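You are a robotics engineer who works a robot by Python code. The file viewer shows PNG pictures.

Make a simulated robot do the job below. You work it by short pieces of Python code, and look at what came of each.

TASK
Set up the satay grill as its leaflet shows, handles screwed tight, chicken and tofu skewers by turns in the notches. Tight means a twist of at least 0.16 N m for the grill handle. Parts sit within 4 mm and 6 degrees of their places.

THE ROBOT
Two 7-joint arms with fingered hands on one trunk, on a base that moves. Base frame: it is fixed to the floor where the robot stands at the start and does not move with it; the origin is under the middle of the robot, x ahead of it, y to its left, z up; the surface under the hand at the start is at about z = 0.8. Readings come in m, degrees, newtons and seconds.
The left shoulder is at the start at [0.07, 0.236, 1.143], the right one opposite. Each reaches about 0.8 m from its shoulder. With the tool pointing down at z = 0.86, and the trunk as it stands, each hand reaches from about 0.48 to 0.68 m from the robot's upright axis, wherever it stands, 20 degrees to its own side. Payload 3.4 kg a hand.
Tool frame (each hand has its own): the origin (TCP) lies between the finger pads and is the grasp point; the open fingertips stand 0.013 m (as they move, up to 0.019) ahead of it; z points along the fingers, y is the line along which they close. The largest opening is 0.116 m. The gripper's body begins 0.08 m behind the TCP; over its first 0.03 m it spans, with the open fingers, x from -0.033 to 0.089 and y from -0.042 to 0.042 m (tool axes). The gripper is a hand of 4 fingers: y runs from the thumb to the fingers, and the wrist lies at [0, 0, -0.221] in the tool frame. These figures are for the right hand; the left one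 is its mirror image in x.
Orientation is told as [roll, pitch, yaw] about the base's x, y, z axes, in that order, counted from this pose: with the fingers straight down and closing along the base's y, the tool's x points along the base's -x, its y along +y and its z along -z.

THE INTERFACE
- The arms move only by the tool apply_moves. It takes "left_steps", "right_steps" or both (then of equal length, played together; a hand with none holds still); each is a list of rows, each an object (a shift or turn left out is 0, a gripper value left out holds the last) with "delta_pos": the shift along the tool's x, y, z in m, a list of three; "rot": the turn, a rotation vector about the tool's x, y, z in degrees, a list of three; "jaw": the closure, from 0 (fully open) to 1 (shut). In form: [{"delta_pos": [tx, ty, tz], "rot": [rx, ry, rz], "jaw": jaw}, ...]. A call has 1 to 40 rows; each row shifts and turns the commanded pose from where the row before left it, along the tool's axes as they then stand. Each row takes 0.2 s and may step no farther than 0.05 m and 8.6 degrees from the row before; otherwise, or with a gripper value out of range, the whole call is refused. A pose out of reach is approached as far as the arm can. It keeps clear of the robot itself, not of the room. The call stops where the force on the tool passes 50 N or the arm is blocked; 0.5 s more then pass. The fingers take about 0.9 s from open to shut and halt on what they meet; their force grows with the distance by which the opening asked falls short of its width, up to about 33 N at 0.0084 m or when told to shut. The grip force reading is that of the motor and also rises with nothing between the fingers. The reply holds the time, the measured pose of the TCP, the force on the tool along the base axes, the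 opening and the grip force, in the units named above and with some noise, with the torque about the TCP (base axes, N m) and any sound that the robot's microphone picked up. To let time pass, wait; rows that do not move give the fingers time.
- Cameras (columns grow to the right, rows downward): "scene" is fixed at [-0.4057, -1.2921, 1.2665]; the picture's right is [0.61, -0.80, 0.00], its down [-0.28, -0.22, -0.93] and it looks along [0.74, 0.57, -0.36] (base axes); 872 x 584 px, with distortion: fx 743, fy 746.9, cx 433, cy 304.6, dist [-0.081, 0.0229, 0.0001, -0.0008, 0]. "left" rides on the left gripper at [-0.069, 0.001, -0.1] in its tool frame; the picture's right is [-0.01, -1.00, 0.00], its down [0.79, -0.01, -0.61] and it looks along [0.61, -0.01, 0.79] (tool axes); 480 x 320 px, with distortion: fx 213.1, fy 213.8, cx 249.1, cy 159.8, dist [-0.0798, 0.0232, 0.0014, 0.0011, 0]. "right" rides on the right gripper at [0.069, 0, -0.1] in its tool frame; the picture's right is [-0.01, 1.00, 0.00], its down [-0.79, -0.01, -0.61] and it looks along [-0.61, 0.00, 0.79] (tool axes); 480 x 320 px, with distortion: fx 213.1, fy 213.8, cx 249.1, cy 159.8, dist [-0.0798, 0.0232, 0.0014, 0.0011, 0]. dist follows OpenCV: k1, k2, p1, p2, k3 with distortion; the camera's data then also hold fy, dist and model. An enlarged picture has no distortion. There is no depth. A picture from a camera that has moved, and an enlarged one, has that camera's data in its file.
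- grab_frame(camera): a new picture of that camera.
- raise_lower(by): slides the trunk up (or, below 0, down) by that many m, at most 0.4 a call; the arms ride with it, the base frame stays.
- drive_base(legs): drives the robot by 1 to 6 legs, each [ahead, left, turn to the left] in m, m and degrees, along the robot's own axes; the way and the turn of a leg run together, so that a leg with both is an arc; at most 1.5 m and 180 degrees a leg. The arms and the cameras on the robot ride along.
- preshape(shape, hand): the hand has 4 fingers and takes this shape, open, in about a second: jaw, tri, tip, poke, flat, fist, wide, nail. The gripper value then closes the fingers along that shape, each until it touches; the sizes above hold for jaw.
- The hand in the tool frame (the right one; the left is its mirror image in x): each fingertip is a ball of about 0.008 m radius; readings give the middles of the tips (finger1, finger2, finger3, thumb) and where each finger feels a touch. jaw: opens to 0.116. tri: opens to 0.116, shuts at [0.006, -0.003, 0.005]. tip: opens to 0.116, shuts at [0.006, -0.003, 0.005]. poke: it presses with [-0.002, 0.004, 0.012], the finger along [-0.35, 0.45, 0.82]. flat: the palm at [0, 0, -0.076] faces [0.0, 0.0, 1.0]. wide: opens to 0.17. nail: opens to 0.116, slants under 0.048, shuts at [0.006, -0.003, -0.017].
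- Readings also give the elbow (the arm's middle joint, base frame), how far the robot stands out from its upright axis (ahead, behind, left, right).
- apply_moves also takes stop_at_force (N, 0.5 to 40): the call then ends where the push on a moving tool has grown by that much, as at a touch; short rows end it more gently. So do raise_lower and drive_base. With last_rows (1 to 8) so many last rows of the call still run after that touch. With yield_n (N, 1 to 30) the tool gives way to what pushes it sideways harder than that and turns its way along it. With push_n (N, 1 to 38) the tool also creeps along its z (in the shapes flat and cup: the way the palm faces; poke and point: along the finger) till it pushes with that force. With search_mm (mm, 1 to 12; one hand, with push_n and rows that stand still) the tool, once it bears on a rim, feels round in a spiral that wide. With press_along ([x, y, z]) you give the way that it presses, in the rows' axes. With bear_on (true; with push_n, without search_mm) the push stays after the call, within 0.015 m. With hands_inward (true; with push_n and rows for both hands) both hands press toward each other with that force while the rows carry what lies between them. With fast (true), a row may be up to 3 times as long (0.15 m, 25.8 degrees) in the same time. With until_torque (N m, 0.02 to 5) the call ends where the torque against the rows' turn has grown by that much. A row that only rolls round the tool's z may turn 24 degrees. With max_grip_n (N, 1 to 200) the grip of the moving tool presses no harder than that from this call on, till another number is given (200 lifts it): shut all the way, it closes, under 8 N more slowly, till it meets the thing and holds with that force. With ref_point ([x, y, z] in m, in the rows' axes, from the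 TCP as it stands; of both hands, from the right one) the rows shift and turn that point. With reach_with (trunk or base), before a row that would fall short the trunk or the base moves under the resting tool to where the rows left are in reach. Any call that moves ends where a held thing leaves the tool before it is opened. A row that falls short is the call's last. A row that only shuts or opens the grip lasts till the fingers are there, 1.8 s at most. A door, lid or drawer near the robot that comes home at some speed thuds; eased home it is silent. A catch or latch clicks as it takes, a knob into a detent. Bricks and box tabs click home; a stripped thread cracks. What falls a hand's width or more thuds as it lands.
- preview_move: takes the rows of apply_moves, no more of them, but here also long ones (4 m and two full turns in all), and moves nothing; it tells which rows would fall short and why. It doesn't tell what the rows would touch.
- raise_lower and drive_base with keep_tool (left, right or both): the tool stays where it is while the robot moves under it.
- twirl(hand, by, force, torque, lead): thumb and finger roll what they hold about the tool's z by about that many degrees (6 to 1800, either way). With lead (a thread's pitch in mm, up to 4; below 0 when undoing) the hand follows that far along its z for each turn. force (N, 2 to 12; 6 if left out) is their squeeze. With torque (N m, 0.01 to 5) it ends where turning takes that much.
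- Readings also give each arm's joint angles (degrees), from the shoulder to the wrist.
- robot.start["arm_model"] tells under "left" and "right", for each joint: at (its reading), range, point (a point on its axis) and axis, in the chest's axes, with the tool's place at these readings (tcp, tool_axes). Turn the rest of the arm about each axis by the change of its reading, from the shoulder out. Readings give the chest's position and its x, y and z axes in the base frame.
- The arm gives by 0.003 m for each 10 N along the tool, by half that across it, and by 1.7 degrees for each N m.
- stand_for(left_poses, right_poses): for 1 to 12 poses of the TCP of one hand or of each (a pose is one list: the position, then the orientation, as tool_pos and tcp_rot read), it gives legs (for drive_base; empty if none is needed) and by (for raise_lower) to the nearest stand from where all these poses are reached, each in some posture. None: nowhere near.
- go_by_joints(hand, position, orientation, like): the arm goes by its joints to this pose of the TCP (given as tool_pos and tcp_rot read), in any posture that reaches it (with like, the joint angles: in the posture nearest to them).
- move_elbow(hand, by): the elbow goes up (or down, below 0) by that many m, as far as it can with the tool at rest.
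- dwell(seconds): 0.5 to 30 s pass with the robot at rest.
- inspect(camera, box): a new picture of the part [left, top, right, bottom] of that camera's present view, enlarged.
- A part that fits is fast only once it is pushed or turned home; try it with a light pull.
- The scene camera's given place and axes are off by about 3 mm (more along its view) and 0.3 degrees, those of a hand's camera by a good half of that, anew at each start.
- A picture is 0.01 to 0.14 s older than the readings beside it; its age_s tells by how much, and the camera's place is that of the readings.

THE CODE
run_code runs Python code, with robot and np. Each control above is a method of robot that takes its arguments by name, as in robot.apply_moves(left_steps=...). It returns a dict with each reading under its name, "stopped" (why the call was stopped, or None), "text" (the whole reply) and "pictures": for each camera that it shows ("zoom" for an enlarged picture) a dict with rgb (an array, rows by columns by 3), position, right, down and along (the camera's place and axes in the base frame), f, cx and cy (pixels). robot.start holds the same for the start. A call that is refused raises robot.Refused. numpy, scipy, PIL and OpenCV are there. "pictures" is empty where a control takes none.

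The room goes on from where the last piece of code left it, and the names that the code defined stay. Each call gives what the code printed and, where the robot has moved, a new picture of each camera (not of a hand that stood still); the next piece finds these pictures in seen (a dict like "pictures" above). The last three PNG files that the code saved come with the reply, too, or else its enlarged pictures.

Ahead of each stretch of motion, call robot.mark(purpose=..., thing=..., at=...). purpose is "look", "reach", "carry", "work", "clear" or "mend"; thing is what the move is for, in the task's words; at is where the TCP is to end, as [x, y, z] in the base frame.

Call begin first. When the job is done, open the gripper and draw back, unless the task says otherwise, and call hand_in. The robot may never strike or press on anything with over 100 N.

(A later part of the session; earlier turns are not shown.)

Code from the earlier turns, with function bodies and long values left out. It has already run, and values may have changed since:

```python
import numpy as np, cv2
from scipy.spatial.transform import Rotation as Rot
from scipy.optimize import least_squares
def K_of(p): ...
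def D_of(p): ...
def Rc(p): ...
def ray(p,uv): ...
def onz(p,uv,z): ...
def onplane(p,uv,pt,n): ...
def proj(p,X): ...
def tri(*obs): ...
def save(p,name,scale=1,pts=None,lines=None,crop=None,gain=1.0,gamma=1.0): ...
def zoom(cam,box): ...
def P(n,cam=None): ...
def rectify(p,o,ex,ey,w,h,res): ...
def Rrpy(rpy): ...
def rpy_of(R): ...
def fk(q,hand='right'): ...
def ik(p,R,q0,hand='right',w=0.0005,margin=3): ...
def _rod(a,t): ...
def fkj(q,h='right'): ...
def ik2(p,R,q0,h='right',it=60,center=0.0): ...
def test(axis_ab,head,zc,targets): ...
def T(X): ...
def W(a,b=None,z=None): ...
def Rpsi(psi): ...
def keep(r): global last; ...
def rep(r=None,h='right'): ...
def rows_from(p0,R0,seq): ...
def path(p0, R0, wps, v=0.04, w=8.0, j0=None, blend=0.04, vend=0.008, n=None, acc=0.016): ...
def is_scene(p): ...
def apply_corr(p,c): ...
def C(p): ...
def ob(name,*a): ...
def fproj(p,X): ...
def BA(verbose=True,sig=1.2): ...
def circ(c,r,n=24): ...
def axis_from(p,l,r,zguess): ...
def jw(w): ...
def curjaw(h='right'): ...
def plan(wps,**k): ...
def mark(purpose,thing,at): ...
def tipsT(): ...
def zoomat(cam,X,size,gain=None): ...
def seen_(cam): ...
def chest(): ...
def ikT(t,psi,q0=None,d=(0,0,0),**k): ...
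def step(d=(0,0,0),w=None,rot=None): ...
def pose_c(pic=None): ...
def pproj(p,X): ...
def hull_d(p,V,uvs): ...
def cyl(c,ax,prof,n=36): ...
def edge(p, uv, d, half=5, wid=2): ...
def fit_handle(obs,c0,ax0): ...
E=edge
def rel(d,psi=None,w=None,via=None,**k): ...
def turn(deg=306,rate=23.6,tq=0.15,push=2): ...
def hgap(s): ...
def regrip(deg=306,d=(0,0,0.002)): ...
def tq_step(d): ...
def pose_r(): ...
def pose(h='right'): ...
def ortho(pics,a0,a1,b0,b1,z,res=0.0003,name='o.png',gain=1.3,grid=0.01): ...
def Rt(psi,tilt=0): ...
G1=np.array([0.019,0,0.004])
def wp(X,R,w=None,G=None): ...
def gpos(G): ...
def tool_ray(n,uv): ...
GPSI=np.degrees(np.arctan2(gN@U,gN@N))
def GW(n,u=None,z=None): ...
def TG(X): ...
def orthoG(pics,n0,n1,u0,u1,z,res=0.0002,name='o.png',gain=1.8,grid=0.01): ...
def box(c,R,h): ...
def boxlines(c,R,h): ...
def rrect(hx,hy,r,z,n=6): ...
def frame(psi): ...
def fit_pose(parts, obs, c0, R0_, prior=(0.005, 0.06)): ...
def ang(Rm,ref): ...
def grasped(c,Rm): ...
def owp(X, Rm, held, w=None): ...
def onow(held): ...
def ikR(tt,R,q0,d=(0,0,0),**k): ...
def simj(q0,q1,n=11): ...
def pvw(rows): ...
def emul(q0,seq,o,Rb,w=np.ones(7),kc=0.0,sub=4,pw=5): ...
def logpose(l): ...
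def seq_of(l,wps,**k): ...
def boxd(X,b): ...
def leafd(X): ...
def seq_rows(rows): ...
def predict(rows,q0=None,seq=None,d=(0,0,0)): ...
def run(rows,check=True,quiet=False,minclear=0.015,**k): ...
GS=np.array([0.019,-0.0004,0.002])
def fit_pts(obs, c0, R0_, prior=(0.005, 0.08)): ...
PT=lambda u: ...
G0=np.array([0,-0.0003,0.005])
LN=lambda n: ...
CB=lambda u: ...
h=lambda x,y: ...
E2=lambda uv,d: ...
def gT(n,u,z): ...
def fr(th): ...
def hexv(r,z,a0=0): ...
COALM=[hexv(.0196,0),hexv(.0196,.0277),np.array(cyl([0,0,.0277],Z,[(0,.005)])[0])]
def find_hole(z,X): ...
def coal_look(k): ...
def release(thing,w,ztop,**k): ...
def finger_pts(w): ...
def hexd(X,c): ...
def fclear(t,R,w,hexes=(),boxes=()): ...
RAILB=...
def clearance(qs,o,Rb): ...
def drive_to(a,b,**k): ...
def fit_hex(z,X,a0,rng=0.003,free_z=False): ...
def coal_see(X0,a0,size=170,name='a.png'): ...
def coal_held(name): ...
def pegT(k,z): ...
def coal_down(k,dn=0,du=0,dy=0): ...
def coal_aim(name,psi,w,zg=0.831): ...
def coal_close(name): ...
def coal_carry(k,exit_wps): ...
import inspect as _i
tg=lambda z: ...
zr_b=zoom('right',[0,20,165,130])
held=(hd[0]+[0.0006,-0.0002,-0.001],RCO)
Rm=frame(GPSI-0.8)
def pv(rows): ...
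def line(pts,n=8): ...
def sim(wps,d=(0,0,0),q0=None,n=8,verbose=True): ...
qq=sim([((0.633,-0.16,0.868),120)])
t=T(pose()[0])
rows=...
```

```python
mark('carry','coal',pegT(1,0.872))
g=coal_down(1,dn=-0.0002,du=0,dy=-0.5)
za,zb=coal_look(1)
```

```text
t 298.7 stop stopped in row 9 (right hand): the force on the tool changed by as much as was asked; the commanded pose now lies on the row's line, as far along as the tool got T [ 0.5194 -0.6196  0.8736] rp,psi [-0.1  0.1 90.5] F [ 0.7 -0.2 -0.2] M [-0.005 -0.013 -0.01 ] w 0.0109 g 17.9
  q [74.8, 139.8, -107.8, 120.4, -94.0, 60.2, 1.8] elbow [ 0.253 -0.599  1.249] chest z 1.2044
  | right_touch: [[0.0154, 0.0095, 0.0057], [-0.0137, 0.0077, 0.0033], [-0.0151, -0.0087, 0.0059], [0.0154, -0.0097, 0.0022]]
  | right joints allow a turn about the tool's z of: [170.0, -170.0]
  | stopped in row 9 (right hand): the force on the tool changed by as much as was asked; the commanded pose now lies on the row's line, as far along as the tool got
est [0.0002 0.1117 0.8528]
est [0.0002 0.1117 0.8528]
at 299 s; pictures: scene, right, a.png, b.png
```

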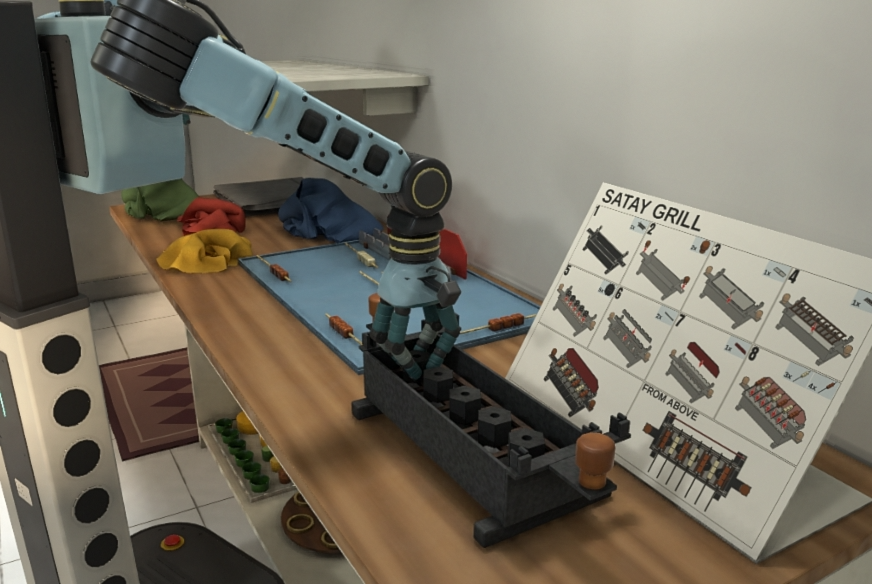

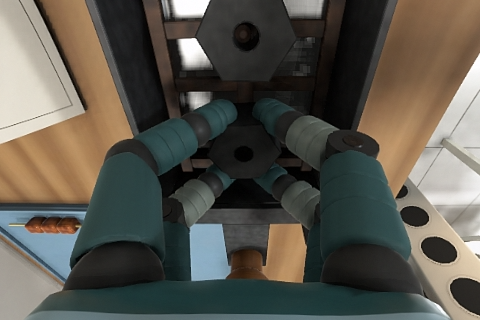

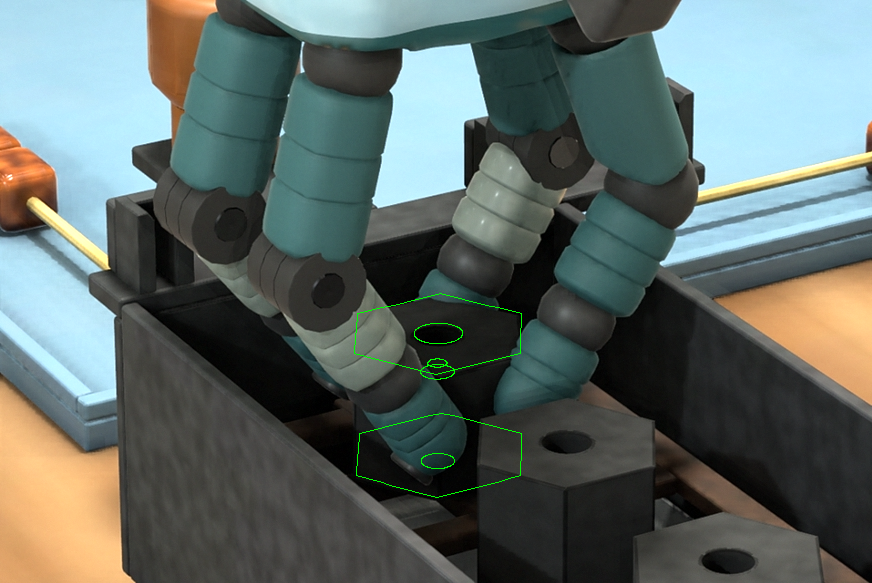

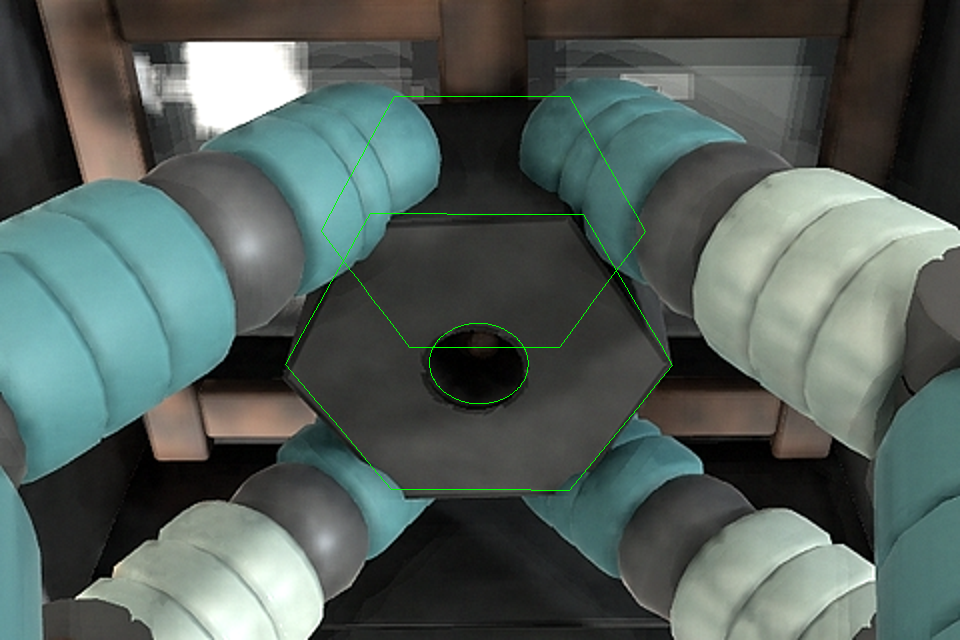

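```python
release('coal',0.032,0.935)
za=zoomat('right',W(pegT(1,0.879))+W((0,-0.025,0)),230)
save(za,'a.png',2,lines=[W(pegT(k,0.8512))+L@frame(GPSI).T for L in COALM[1:] for k in (1,2)],gain=1.6)
zs_r=zoomat('scene',W((0.79,-0.07,0.84)),150);save(zs_r,'b.png',1,gain=1.2)
zl=zoom('scene',[585,290,731,388]);save(zl,'c.png',1)
```

```text
at 301 s; pictures: scene, right, a.png, b.png, c.png
```

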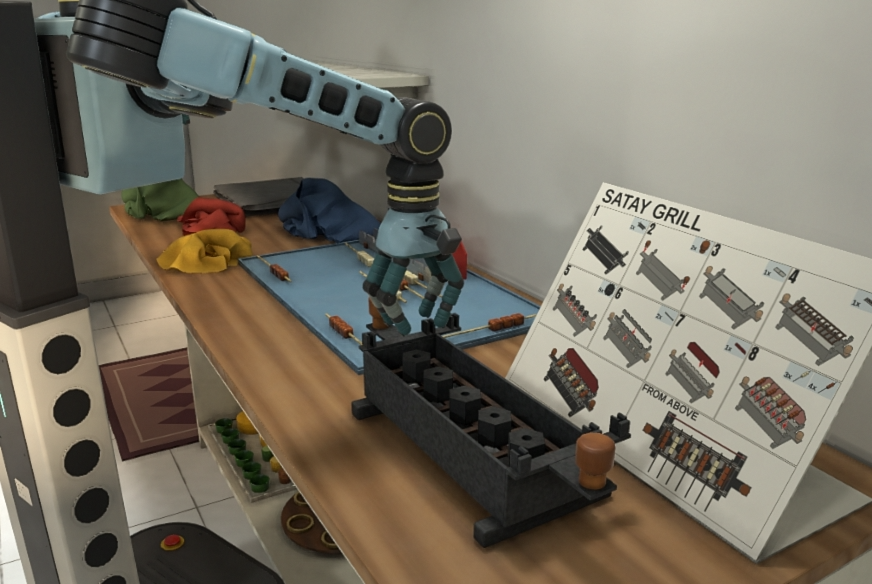

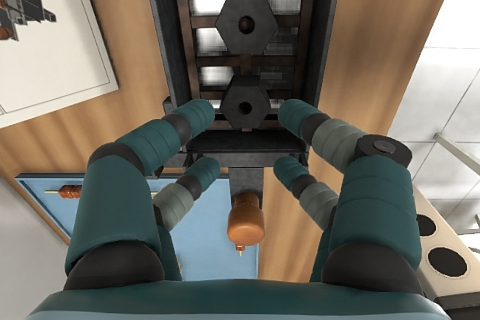

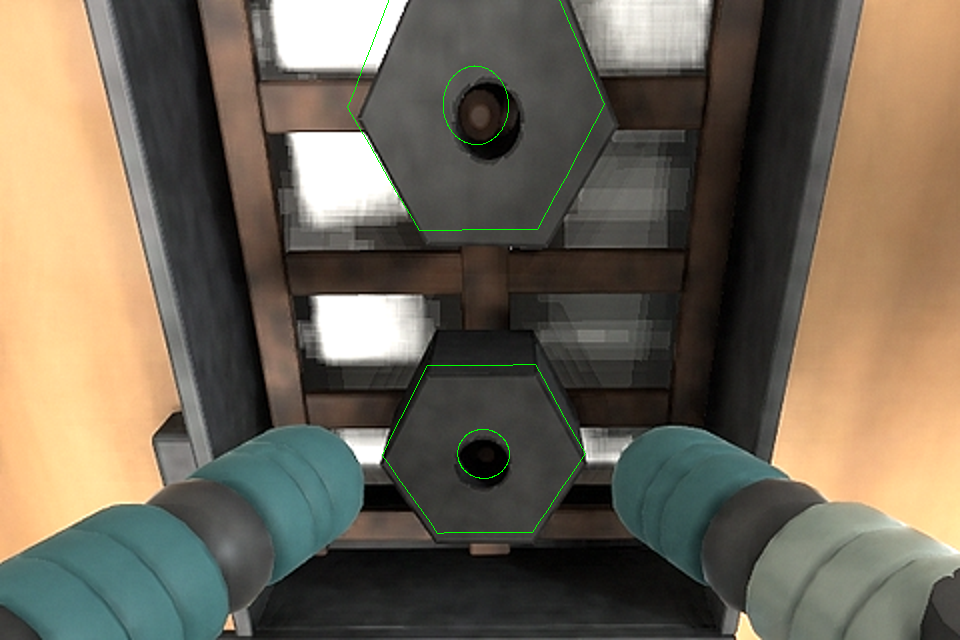

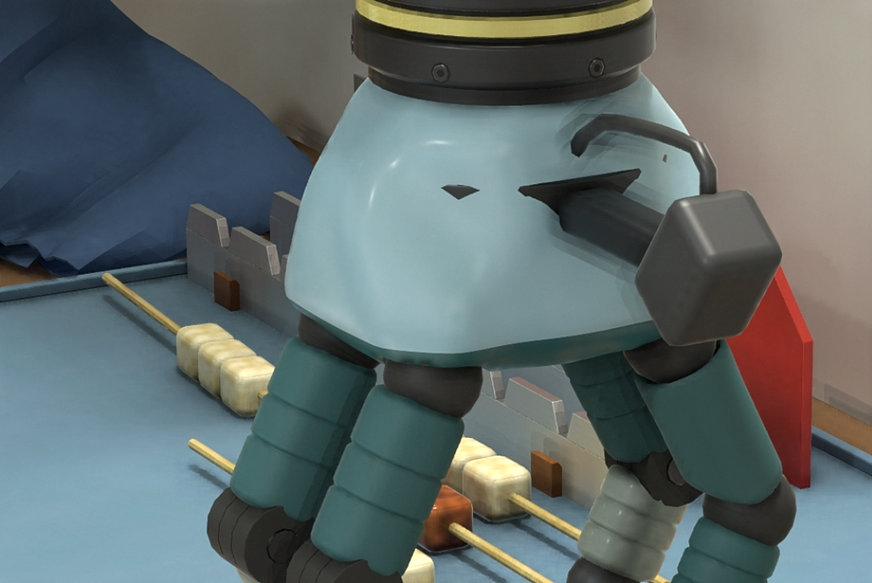

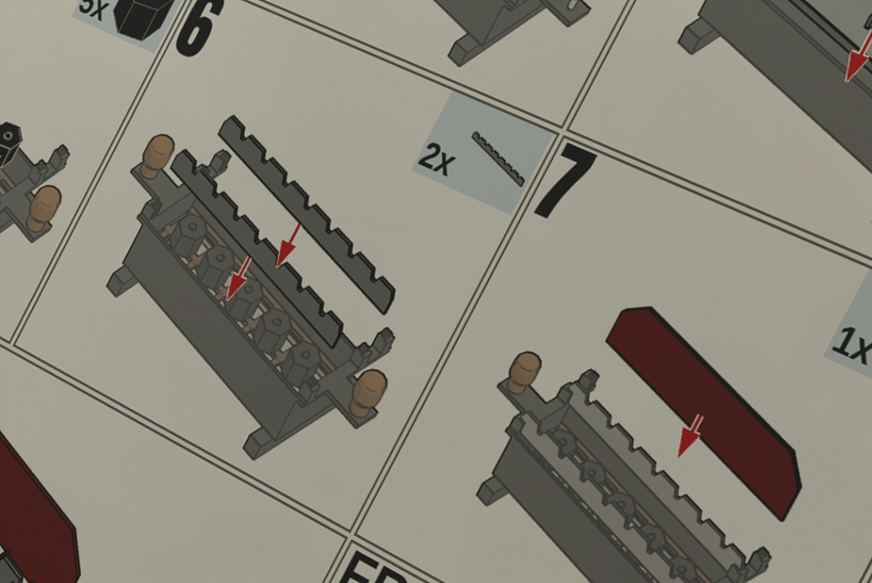

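```python
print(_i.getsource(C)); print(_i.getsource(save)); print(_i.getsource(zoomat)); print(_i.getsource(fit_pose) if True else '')
for n in (9,15,25,44,340,598):
    p=C(n);print(n,p['rgb'].shape,T(np.array(p['position'])).round(3),T(np.array(p['along'])).round(2),round(p['f']))
save(C(598),'a.png',2);save(C(340),'b.png',2);save(zr_b,'c.png',2)
```

```text
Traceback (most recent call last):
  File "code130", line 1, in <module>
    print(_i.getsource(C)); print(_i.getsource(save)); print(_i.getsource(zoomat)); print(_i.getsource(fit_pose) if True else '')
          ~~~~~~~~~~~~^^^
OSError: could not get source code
at 301 s; pictures: none, as the robot has not moved
```

```python
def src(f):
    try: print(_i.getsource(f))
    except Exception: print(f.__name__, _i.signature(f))
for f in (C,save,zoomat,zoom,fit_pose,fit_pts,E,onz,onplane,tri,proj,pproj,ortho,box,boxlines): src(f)
for n in (9,15,25,44,340,598):
    p=C(n);print(n,p['rgb'].shape,T(np.array(p['position'])).round(3),T(np.array(p['along'])).round(2),round(p['f']))
save(C(598),'a.png',2);save(C(340),'b.png',2);save(zr_b,'c.png',2)
```

```text
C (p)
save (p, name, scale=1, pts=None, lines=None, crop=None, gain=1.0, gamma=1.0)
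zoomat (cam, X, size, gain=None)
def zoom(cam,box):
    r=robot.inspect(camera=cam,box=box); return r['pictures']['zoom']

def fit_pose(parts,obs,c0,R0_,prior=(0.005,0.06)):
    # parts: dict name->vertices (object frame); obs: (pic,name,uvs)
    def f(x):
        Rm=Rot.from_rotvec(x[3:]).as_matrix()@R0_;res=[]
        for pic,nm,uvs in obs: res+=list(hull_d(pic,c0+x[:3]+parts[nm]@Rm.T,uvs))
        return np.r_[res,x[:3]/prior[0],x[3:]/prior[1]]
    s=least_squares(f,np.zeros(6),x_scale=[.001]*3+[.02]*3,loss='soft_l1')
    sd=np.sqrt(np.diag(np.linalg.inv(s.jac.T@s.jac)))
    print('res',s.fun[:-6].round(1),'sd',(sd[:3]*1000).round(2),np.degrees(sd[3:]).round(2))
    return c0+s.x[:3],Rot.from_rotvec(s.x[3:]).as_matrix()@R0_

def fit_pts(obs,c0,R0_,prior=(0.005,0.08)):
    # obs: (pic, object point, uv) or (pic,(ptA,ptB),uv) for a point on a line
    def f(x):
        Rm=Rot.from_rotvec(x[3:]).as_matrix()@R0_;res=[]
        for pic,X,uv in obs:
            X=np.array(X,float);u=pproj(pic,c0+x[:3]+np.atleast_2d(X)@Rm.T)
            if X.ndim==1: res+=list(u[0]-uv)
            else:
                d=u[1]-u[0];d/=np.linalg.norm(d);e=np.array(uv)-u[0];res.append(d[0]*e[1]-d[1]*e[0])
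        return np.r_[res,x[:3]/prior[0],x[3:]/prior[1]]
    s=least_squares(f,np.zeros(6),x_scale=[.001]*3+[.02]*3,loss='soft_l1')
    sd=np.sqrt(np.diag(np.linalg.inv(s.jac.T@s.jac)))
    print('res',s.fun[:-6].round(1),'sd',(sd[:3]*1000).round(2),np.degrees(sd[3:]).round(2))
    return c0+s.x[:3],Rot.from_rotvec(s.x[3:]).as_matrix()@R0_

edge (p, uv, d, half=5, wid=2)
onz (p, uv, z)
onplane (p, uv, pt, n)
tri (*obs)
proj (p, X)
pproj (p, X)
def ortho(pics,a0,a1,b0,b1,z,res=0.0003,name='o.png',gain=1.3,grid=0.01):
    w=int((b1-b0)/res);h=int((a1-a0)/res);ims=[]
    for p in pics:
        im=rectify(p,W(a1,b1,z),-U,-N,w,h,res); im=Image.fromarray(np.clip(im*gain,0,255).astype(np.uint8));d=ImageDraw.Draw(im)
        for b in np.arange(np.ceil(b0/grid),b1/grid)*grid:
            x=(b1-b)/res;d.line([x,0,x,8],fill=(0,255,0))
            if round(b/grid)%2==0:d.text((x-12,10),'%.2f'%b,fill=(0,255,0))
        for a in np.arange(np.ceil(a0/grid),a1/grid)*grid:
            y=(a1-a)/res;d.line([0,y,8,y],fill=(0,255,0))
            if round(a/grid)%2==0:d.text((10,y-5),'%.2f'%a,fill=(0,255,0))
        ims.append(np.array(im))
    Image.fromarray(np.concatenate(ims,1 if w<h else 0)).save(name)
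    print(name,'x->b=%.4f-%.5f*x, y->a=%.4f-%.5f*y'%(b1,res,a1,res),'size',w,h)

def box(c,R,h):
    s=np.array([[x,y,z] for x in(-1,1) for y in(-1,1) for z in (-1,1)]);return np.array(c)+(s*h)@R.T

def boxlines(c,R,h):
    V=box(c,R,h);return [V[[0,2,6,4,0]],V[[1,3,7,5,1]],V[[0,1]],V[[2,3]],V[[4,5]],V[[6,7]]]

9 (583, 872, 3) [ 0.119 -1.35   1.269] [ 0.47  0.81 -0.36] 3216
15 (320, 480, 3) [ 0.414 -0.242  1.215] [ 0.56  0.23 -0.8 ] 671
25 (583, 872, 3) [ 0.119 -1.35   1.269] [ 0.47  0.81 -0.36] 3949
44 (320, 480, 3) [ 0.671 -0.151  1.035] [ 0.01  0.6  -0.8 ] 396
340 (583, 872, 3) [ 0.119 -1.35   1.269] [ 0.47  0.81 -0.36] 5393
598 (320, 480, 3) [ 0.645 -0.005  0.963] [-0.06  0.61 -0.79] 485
at 301 s; pictures: a.png, b.png, c.png
```

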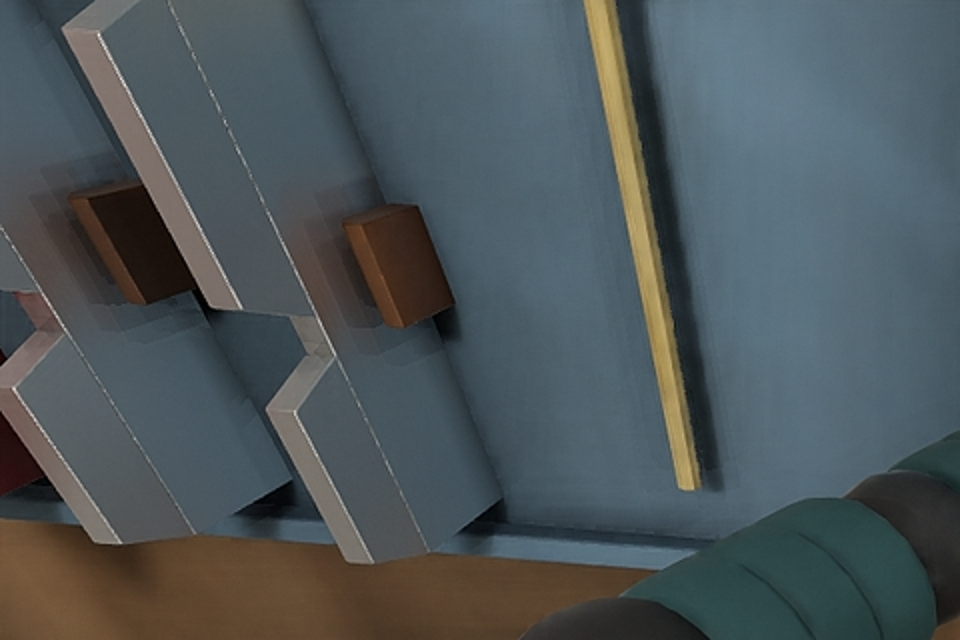

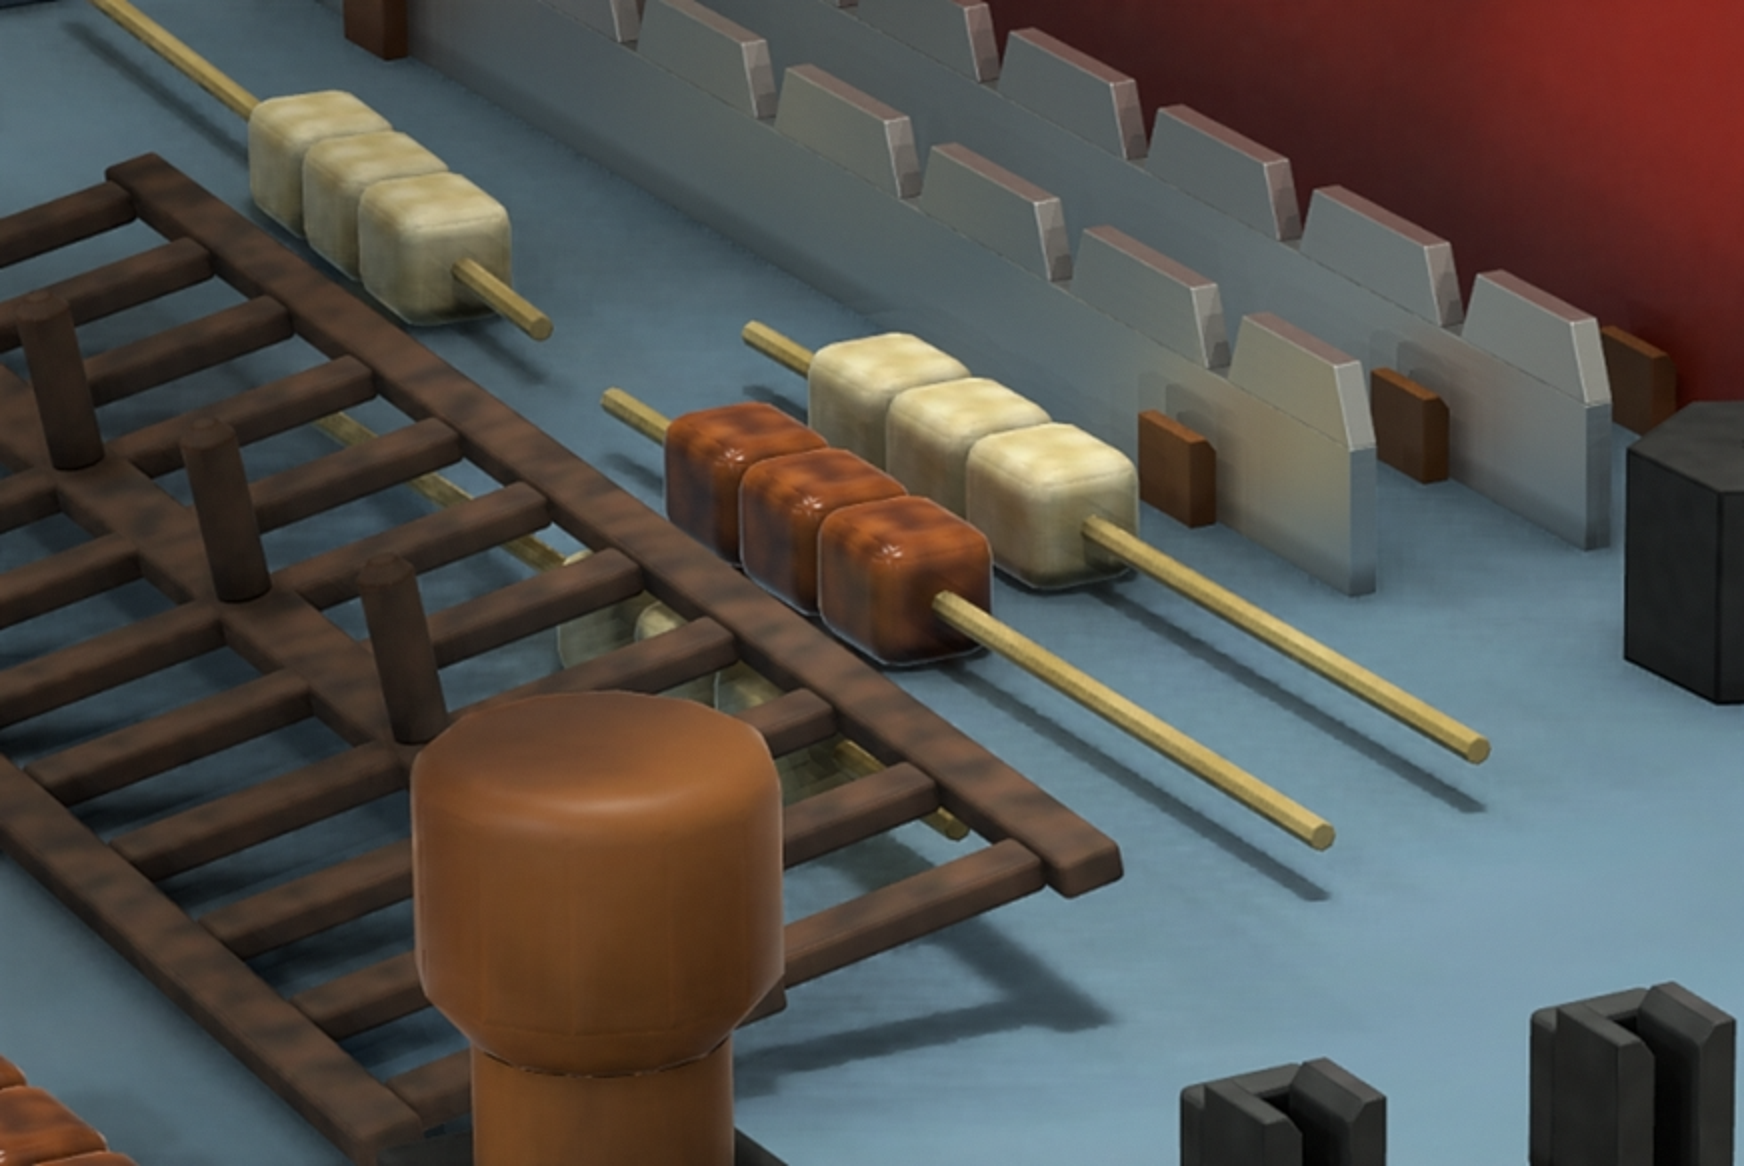

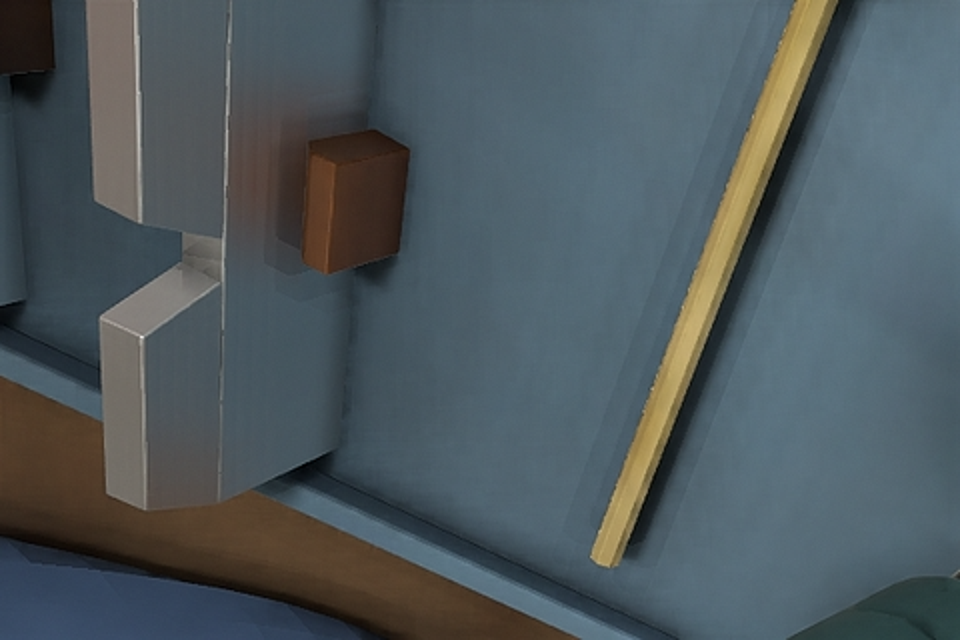

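```python
def h2(x,y): return np.array([(x+.5)/2-.5,(y+.5)/2-.5])
pA,pB,pC=C(340),C(598),zr_b
def rp(s,face,kind,k=0,sg=1):
    L,h1,H,t,w0,w1,e,pit=s
    n=face*t/2
    if kind=='bot': return [n,sg*L/2,0]
    if kind=='sh': return [n,sg*L/2,h1]
    if kind=='te': return [n,sg*(L/2-e),H]
    if kind=='nt': return [n,k*pit+sg*w1,H]
    if kind=='nb': return [n,k*pit+sg*w0,h1]
O1=[(pA,(-1,'bot',0,-1),(1351,595)),(pA,(1,'bot',0,-1),(1375,590)),(pA,(-1,'sh',0,-1),(1351,449)),(pA,(1,'sh',0,-1),(1375,445)),(pA,(-1,'te',0,-1),(1337,364)),(pA,(1,'te',0,-1),(1361,360)),
(pA,(-1,'nt',-3,-1),(1243,316)),(pA,(1,'nt',-3,-1),(1266,312)),(pA,(-1,'nb',-3,-1),(1229,380)),(pA,(-1,'nb',-3,1),(1205,368)),(pA,(-1,'nt',-3,1),(1193,285)),(pA,(-1,'nt',-2,-1),(1086,229)),(pA,(-1,'nt',-2,1),(1036,199)),(pA,(-1,'nt',-1,-1),(932,146)),(pA,(-1,'nt',-1,1),(886,119)),(pA,(-1,'nt',0,-1),(787,68)),(pA,(-1,'nt',0,1),(744,42)),
(pB,(-1,'bot',0,1),(503,497)),(pB,(-1,'sh',0,1),(428,552)),(pB,(-1,'te',0,1),(375,562)),(pB,(1,'te',0,1),(347,562)),(pB,(-1,'nt',3,1),(297,411)),(pB,(1,'nt',3,1),(267,410)),(pB,(-1,'nb',3,1),(335,356)),(pB,(-1,'nb',3,-1),(318,316)),(pB,(-1,'nt',3,-1),(243,309)),(pB,(1,'nt',3,-1),(211,307)),(pB,(-1,'nt',2,1),(100,32)),(pB,(1,'nt',2,1),(63,30)),
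(pC,(-1,'bot',0,1),(341,447)),(pC,(-1,'sh',0,1),(221,500)),(pC,(-1,'te',0,1),(146,508)),(pC,(1,'te',0,1),(107,494)),(pC,(-1,'nt',3,1),(142,337)),(pC,(1,'nt',3,1),(101,319)),(pC,(-1,'nb',3,1),(222,281)),(pC,(-1,'nb',3,-1),(223,238)),(pC,(-1,'nt',3,-1),(141,222)),(pC,(1,'nt',3,-1),(95,203))]
O2=[(pA,(-1,'bot',0,-1),(1586,548)),(pA,(-1,'sh',0,-1),(1586,406)),(pA,(-1,'te',0,-1),(1573,322)),(pA,(-1,'nt',-3,-1),(1478,274)),(pA,(-1,'nt',-3,1),(1426,244)),(pA,(-1,'nt',-2,-1),(1314,189)),(pA,(-1,'nt',-2,1),(1264,159)),(pA,(-1,'nt',-1,-1),(1158,108)),(pA,(-1,'nt',-1,1),(1112,82)),(pA,(-1,'nt',0,-1),(1010,32)),
(pB,(-1,'bot',0,1),(293,479)),(pB,(-1,'sh',0,1),(196,534)),(pB,(-1,'te',0,1),(122,543)),(pB,(-1,'nt',3,1),(16,388)),(pB,(-1,'nb',3,1),(64,331))]
def rposes(x):
    return [(W((x[8+4*i],x[9+4*i],x[16])),frame(x[10+4*i])@Rot.from_euler('y',x[11+4*i],degrees=True).as_matrix()) for i in (0,1)]
def f(x):
    res=[];ps=rposes(x)
    for O,(c,Rm) in zip((O1,O2),ps):
        for pic,key,uv in O:
            X=c+Rm@np.array(rp(x[:8],*key))
            if pic is pB: X=X+x[17:20]
            if pic is pC: X=X+x[20:23]
            res+=list(pproj(pic,X[None])[0]-h2(*uv))
    return np.r_[res,x[17:23]/0.0007,(x[16]-0.8087)/0.0005]
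x0=np.r_[0.32,0.022,0.034,0.003,0.003,0.007,0.004,0.042,0.771,-0.072,0,0,0.805,-0.072,0,0,0.8087,np.zeros(6)]
s=least_squares(f,x0,x_scale=[.001]*10+[1,1,.001,.001,1,1]+[.001]*7,loss='soft_l1');print((s.x[:8]*1000).round(2),s.x[8:].round(4),np.abs(s.fun).mean(),np.abs(s.fun).max())
RS=s.x[:8].copy();RP=rposes(s.x);print(frame(0))
```

```text
[319.66  19.6   29.61   3.62   2.65   6.67   3.92  41.97] [ 0.7674 -0.0753  0.2911  0.139   0.8024 -0.0751  0.2723 -0.1647  0.809   0.     -0.0002  0.0003  0.003  -0.0006  0.0013] 0.5199693023706126 4.3211433628775655
[[ 0.9239  0.3827  0.    ]
 [-0.3827  0.9239 -0.    ]
 [-0.      0.      1.    ]]
at 301 s; pictures: none, as the robot has not moved
```

```python
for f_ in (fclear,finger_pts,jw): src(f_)
print(RAILB, G0,G1,GS)
RS=np.array([0.320,0.0198,0.0298,0.0037,0.0026,0.0067,0.004,0.042])
def rail_lines(s=RS):
    out=[]
    for face in (-1,1):
        P_=[rp(s,face,'bot',0,-1),rp(s,face,'sh',0,-1),rp(s,face,'te',0,-1)]
        for k in range(-3,4): P_+=[rp(s,face,'nt',k,-1),rp(s,face,'nb',k,-1),rp(s,face,'nb',k,1),rp(s,face,'nt',k,1)]
        P_+=[rp(s,face,'te',0,1),rp(s,face,'sh',0,1),rp(s,face,'bot',0,1),rp(s,face,'bot',0,-1)]
        out.append(np.array(P_))
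    return out
RAILM=rail_lines()
save(C(25),'a.png',1.5,lines=[c+L@R_.T for c,R_ in RP for L in RAILM[:1]],gain=1.2)
```

```text
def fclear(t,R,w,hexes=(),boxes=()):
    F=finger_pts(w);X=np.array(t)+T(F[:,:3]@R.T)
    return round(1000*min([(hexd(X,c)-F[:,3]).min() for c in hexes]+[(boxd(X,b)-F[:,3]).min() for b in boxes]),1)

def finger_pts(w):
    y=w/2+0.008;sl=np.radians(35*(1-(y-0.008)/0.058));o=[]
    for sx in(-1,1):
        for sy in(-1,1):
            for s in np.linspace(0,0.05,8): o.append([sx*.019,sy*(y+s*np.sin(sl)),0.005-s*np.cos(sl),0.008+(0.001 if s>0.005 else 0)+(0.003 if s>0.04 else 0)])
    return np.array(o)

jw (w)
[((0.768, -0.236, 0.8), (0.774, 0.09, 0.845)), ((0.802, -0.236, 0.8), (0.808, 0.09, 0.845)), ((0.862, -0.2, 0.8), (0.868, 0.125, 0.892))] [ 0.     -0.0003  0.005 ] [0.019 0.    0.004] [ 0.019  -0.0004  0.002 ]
at 301 s; pictures: a.png
```

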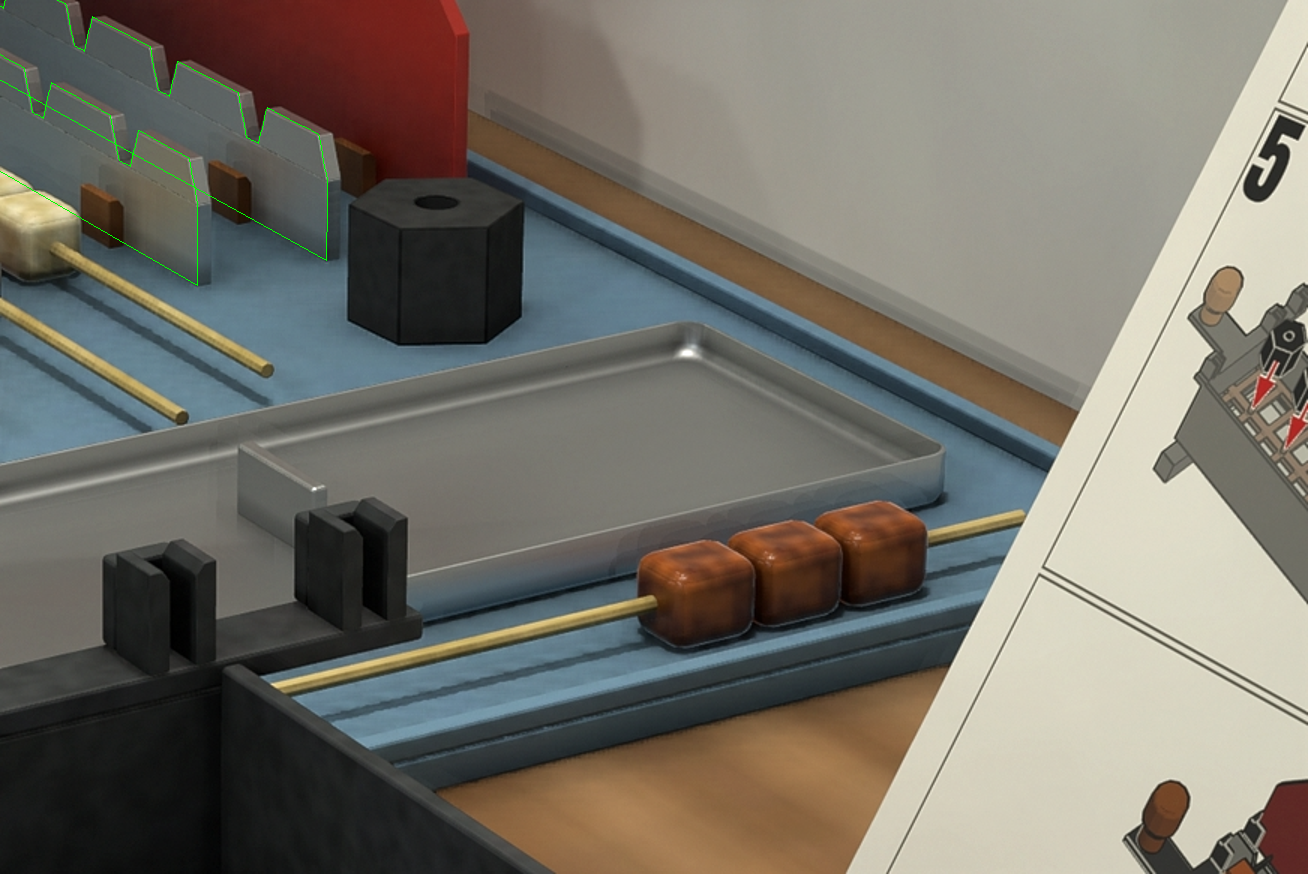

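```python
RAILB=[((0.7655,-0.236,0.8),(0.7693,0.085,0.839)),((0.8005,-0.236,0.8),(0.8043,0.085,0.839)),((0.858,-0.2,0.8),(0.868,0.125,0.892))]
for w in (0.010,0.012,0.014,0.016):
    print(w,[fclear((0.7674,-0.075,z),Rpsi(90),w,boxes=RAILB[1:2]) for z in (0.828,0.832,0.835)],[fclear((0.7674,-0.075,z),Rpsi(90),w,boxes=RAILB[0:1]) for z in (0.832,)])
r1=T(RP[0][0])
mark('reach','rail',(r1[0],r1[1],0.832))
rows=plan([((0.545,-0.595,0.965),90,0.028),((0.64,-0.43,0.965),90,0.02),((0.755,-0.13,0.91),90.3,0.013),((r1[0],r1[1],0.885),90.3,0.013),((r1[0],r1[1],0.860),90.3,0.013)],blend=0.03)
run(rows)
za=zoom('right',[125,0,365,160]);zb=zoomat('scene',RP[0][0]+[0,0,0.03],150)
L_=[c+L@R_.T for c,R_ in RP for L in RAILM]
save(za,'a.png',2,lines=L_,gain=1.2);save(zb,'b.png',1,lines=L_[::2],gain=1.2)
```

```text
0.01 [np.float64(0.0), np.float64(1.7), np.float64(3.7)] [np.float64(3.1)]
0.012 [np.float64(-0.7), np.float64(1.1), np.float64(3.1)] [np.float64(4.1)]
0.014 [np.float64(-1.5), np.float64(0.6), np.float64(2.3)] [np.float64(5.1)]
0.016 [np.float64(-2.2), np.float64(0.1), np.float64(1.5)] [np.float64(6.1)]
pred q [70, 25, -81, 68, -106, 84, 64] elbow [ 0.611 -0.336  1.123] err 0.0 clear {'shelf': (0.073, 'wrist'), 'shield0': (0.08, 'palm'), 'table': (0.087, 'palm')}
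t 305.8 stop None T [ 0.7688 -0.0758  0.8592] rp,psi [ 0.2  0.2 90.5] F [-0.1 -0.7  0.2] M [-0.004  0.009  0.02 ] w 0.0134 g 0.0
  q [70.0, 25.5, -80.5, 68.3, -107.0, 84.0, 64.2] elbow [ 0.613 -0.339  1.122] chest z 1.207
  | right joints allow a turn about the tool's z of: [110.0, -230.0]
at 306 s; pictures: scene, right, a.png, b.png
```

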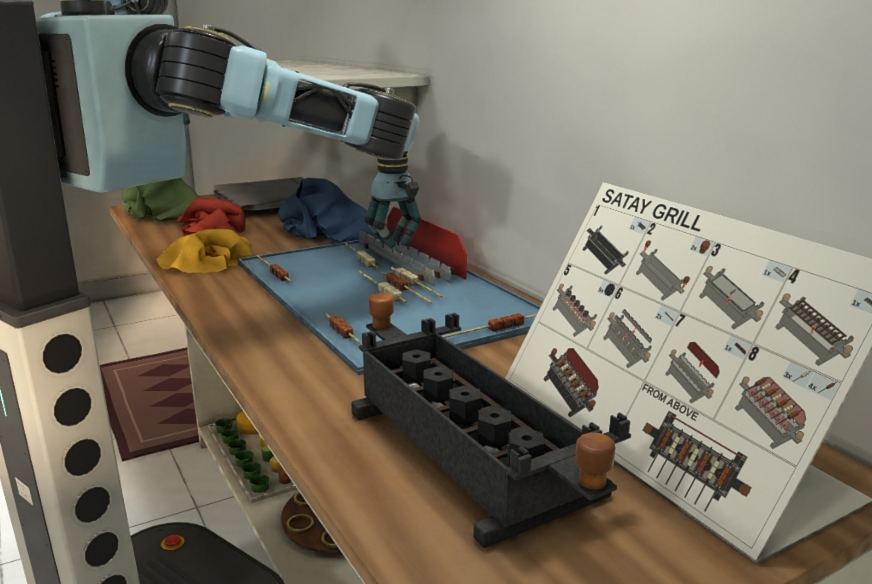

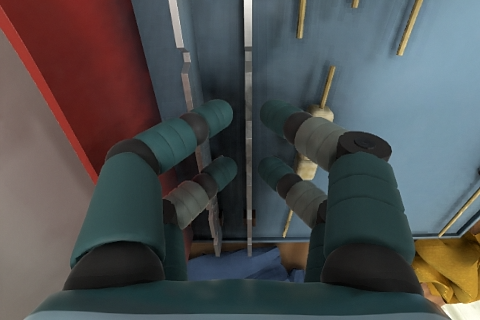

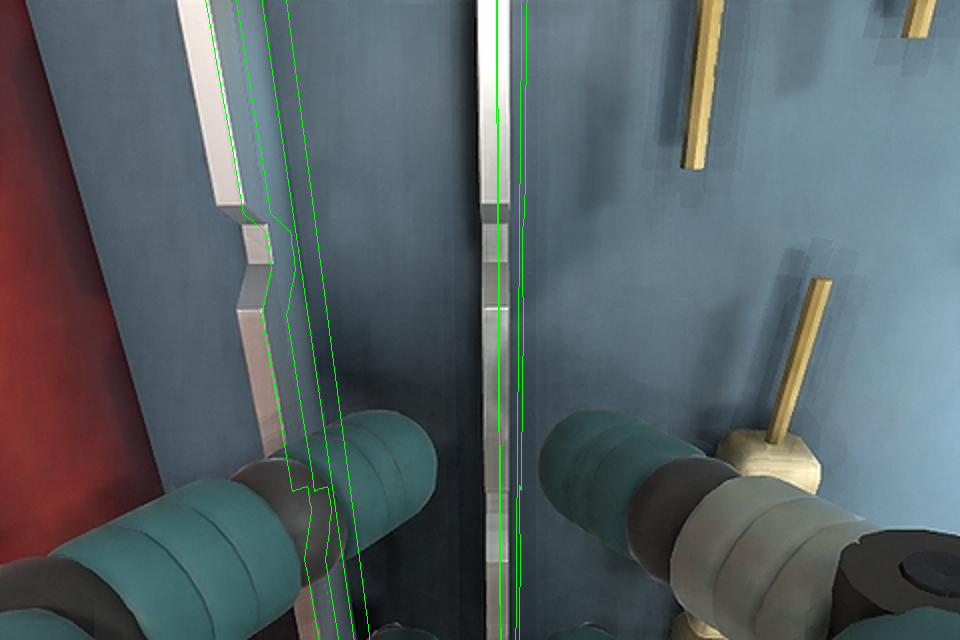

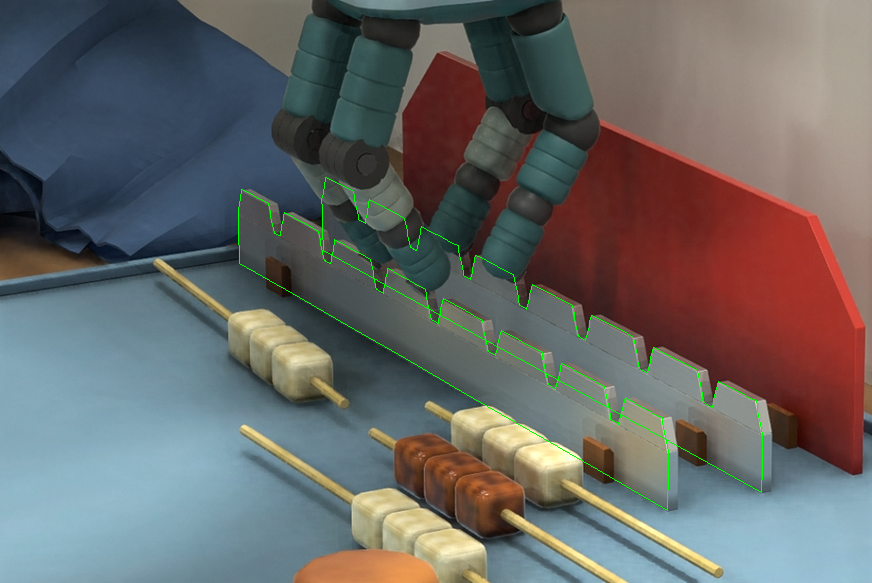

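```python
p,R=pose_c();print('pose_c',T(p),'pose_r',T(pose_r()[0]),T(p+R@G0))
for uv in [(492,0),(495,203),(495,308),(497,562)]:
    print(T(onz(za,h2(*uv),0.8386)))
for uv in [(193,0),(229,204),(250,311)]:
    print('r2',T(onz(za,h2(*uv),0.8386)))
zc=zoom('right',[200,205,300,272]);save(zc,'a.png',2,lines=L_,gain=1.3)
zsh=zoom('right',[0,0,240,160]);zsh2=zoom('right',[120,160,300,280])
```

```text
pose_c [ 0.7693 -0.075   0.8617] pose_r [ 0.7688 -0.0758  0.8592] [ 0.7696 -0.075   0.8567]
[ 0.7702 -0.1467  0.8386]
[ 0.7699 -0.125   0.8386]
[ 0.77   -0.1113  0.8386]
[ 0.7697 -0.0677  0.8386]
r2 [ 0.8061 -0.1467  0.8386]
r2 [ 0.8062 -0.125   0.8386]
r2 [ 0.806  -0.111   0.8386]
at 306 s; pictures: a.png
```

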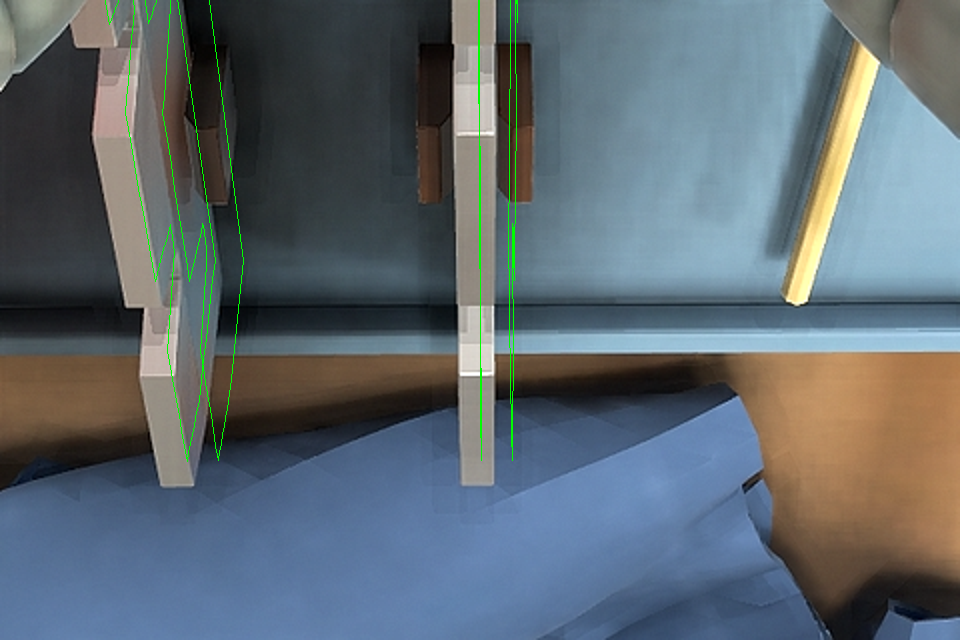

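```python
def RT(kind,k=0,sg=1,face=0): return rp(RS,face,kind,k,sg)
dd=np.array([0.035,0.0002,0])
obs=[(za,RT('nt',-1,-1),h2(495,203)),(za,RT('nt',-1,1),h2(495,308)),(za,RT('nt',0,1),h2(497,562)),(za,RT('nt',-1,-1)+dd,h2(229,204)),(za,RT('nt',-1,1)+dd,h2(250,311)),
(zc,RT('nt',2,1),h2(475,134)),(zc,RT('nt',3,-1),h2(476,305)),(zc,RT('nt',3,1),h2(476,374)),(zc,RT('te',0,1),h2(477,485)),(zc,RT('te',0,1)+dd,h2(177,486)),(zc,RT('nt',3,1)+dd,h2(158,376))]
c,Rm=fit_pts(obs,RP[0][0],RP[0][1],prior=(0.005,0.006))
print(T(c),np.degrees(Rot.from_matrix(frame(0).T@Rm).as_rotvec()))
off=T(c-(p+R@G0));print('off',off)
```

```text
res [-0.2 -0.5  0.2  0.2  0.2 -0.3  0.4  0.6 -0.3  0.  -0.2  0.2 -0.1 -0.3  0.2  0.3  0.1 -0.1  0.3 -0.  -0.5 -0. ] sd [0.19 0.22 0.44] [0.18 0.22 0.06]
[ 0.7696 -0.0771  0.813 ] [-0.0087  0.1523  0.2672]
off [ 0.     -0.0021 -0.0437]
at 306 s; pictures: none, as the robot has not moved
```

```python
rows=rel((-0.0006,-0.002,-0.0247),psi=90.3,w=0.010,via=(-0.0006,-0.002,-0.008),v=0.01,acc=0.007,vend=0.004,blend=0.003)
run(rows,stop_at_force=3)
za=zoom('right',[125,0,365,160]);zc=zoom('right',[190,215,310,295]);zb=zoomat('scene',RP[0][0]+[0,0,0.03],150)
save(za,'a.png',2,gain=1.2);save(zc,'b.png',2,gain=1.2);save(zb,'c.png',1,gain=1.2)
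```

```text
pred q [68, 25, -82, 66, -107, 81, 63] elbow [ 0.61  -0.331  1.115] err 0.0 clear {'table': (0.064, 'palm'), 'shield0': (0.066, 'palm'), 'shelf': (0.08, 'wrist')}
t 307.6 stop None T [ 0.7668 -0.0778  0.8362] rp,psi [ 0.1  0.  90.2] F [-0.8 -0.2 -0.3] M [-0.026  0.011  0.01 ] w 0.0102 g 0.0
  q [67.9, 25.2, -81.3, 67.0, -108.1, 81.2, 64.1] elbow [ 0.614 -0.338  1.111] chest z 1.207
  | right joints allow a turn about the tool's z of: [110.0, -230.0]
at 308 s; pictures: scene, right, a.png, b.png, c.png
```

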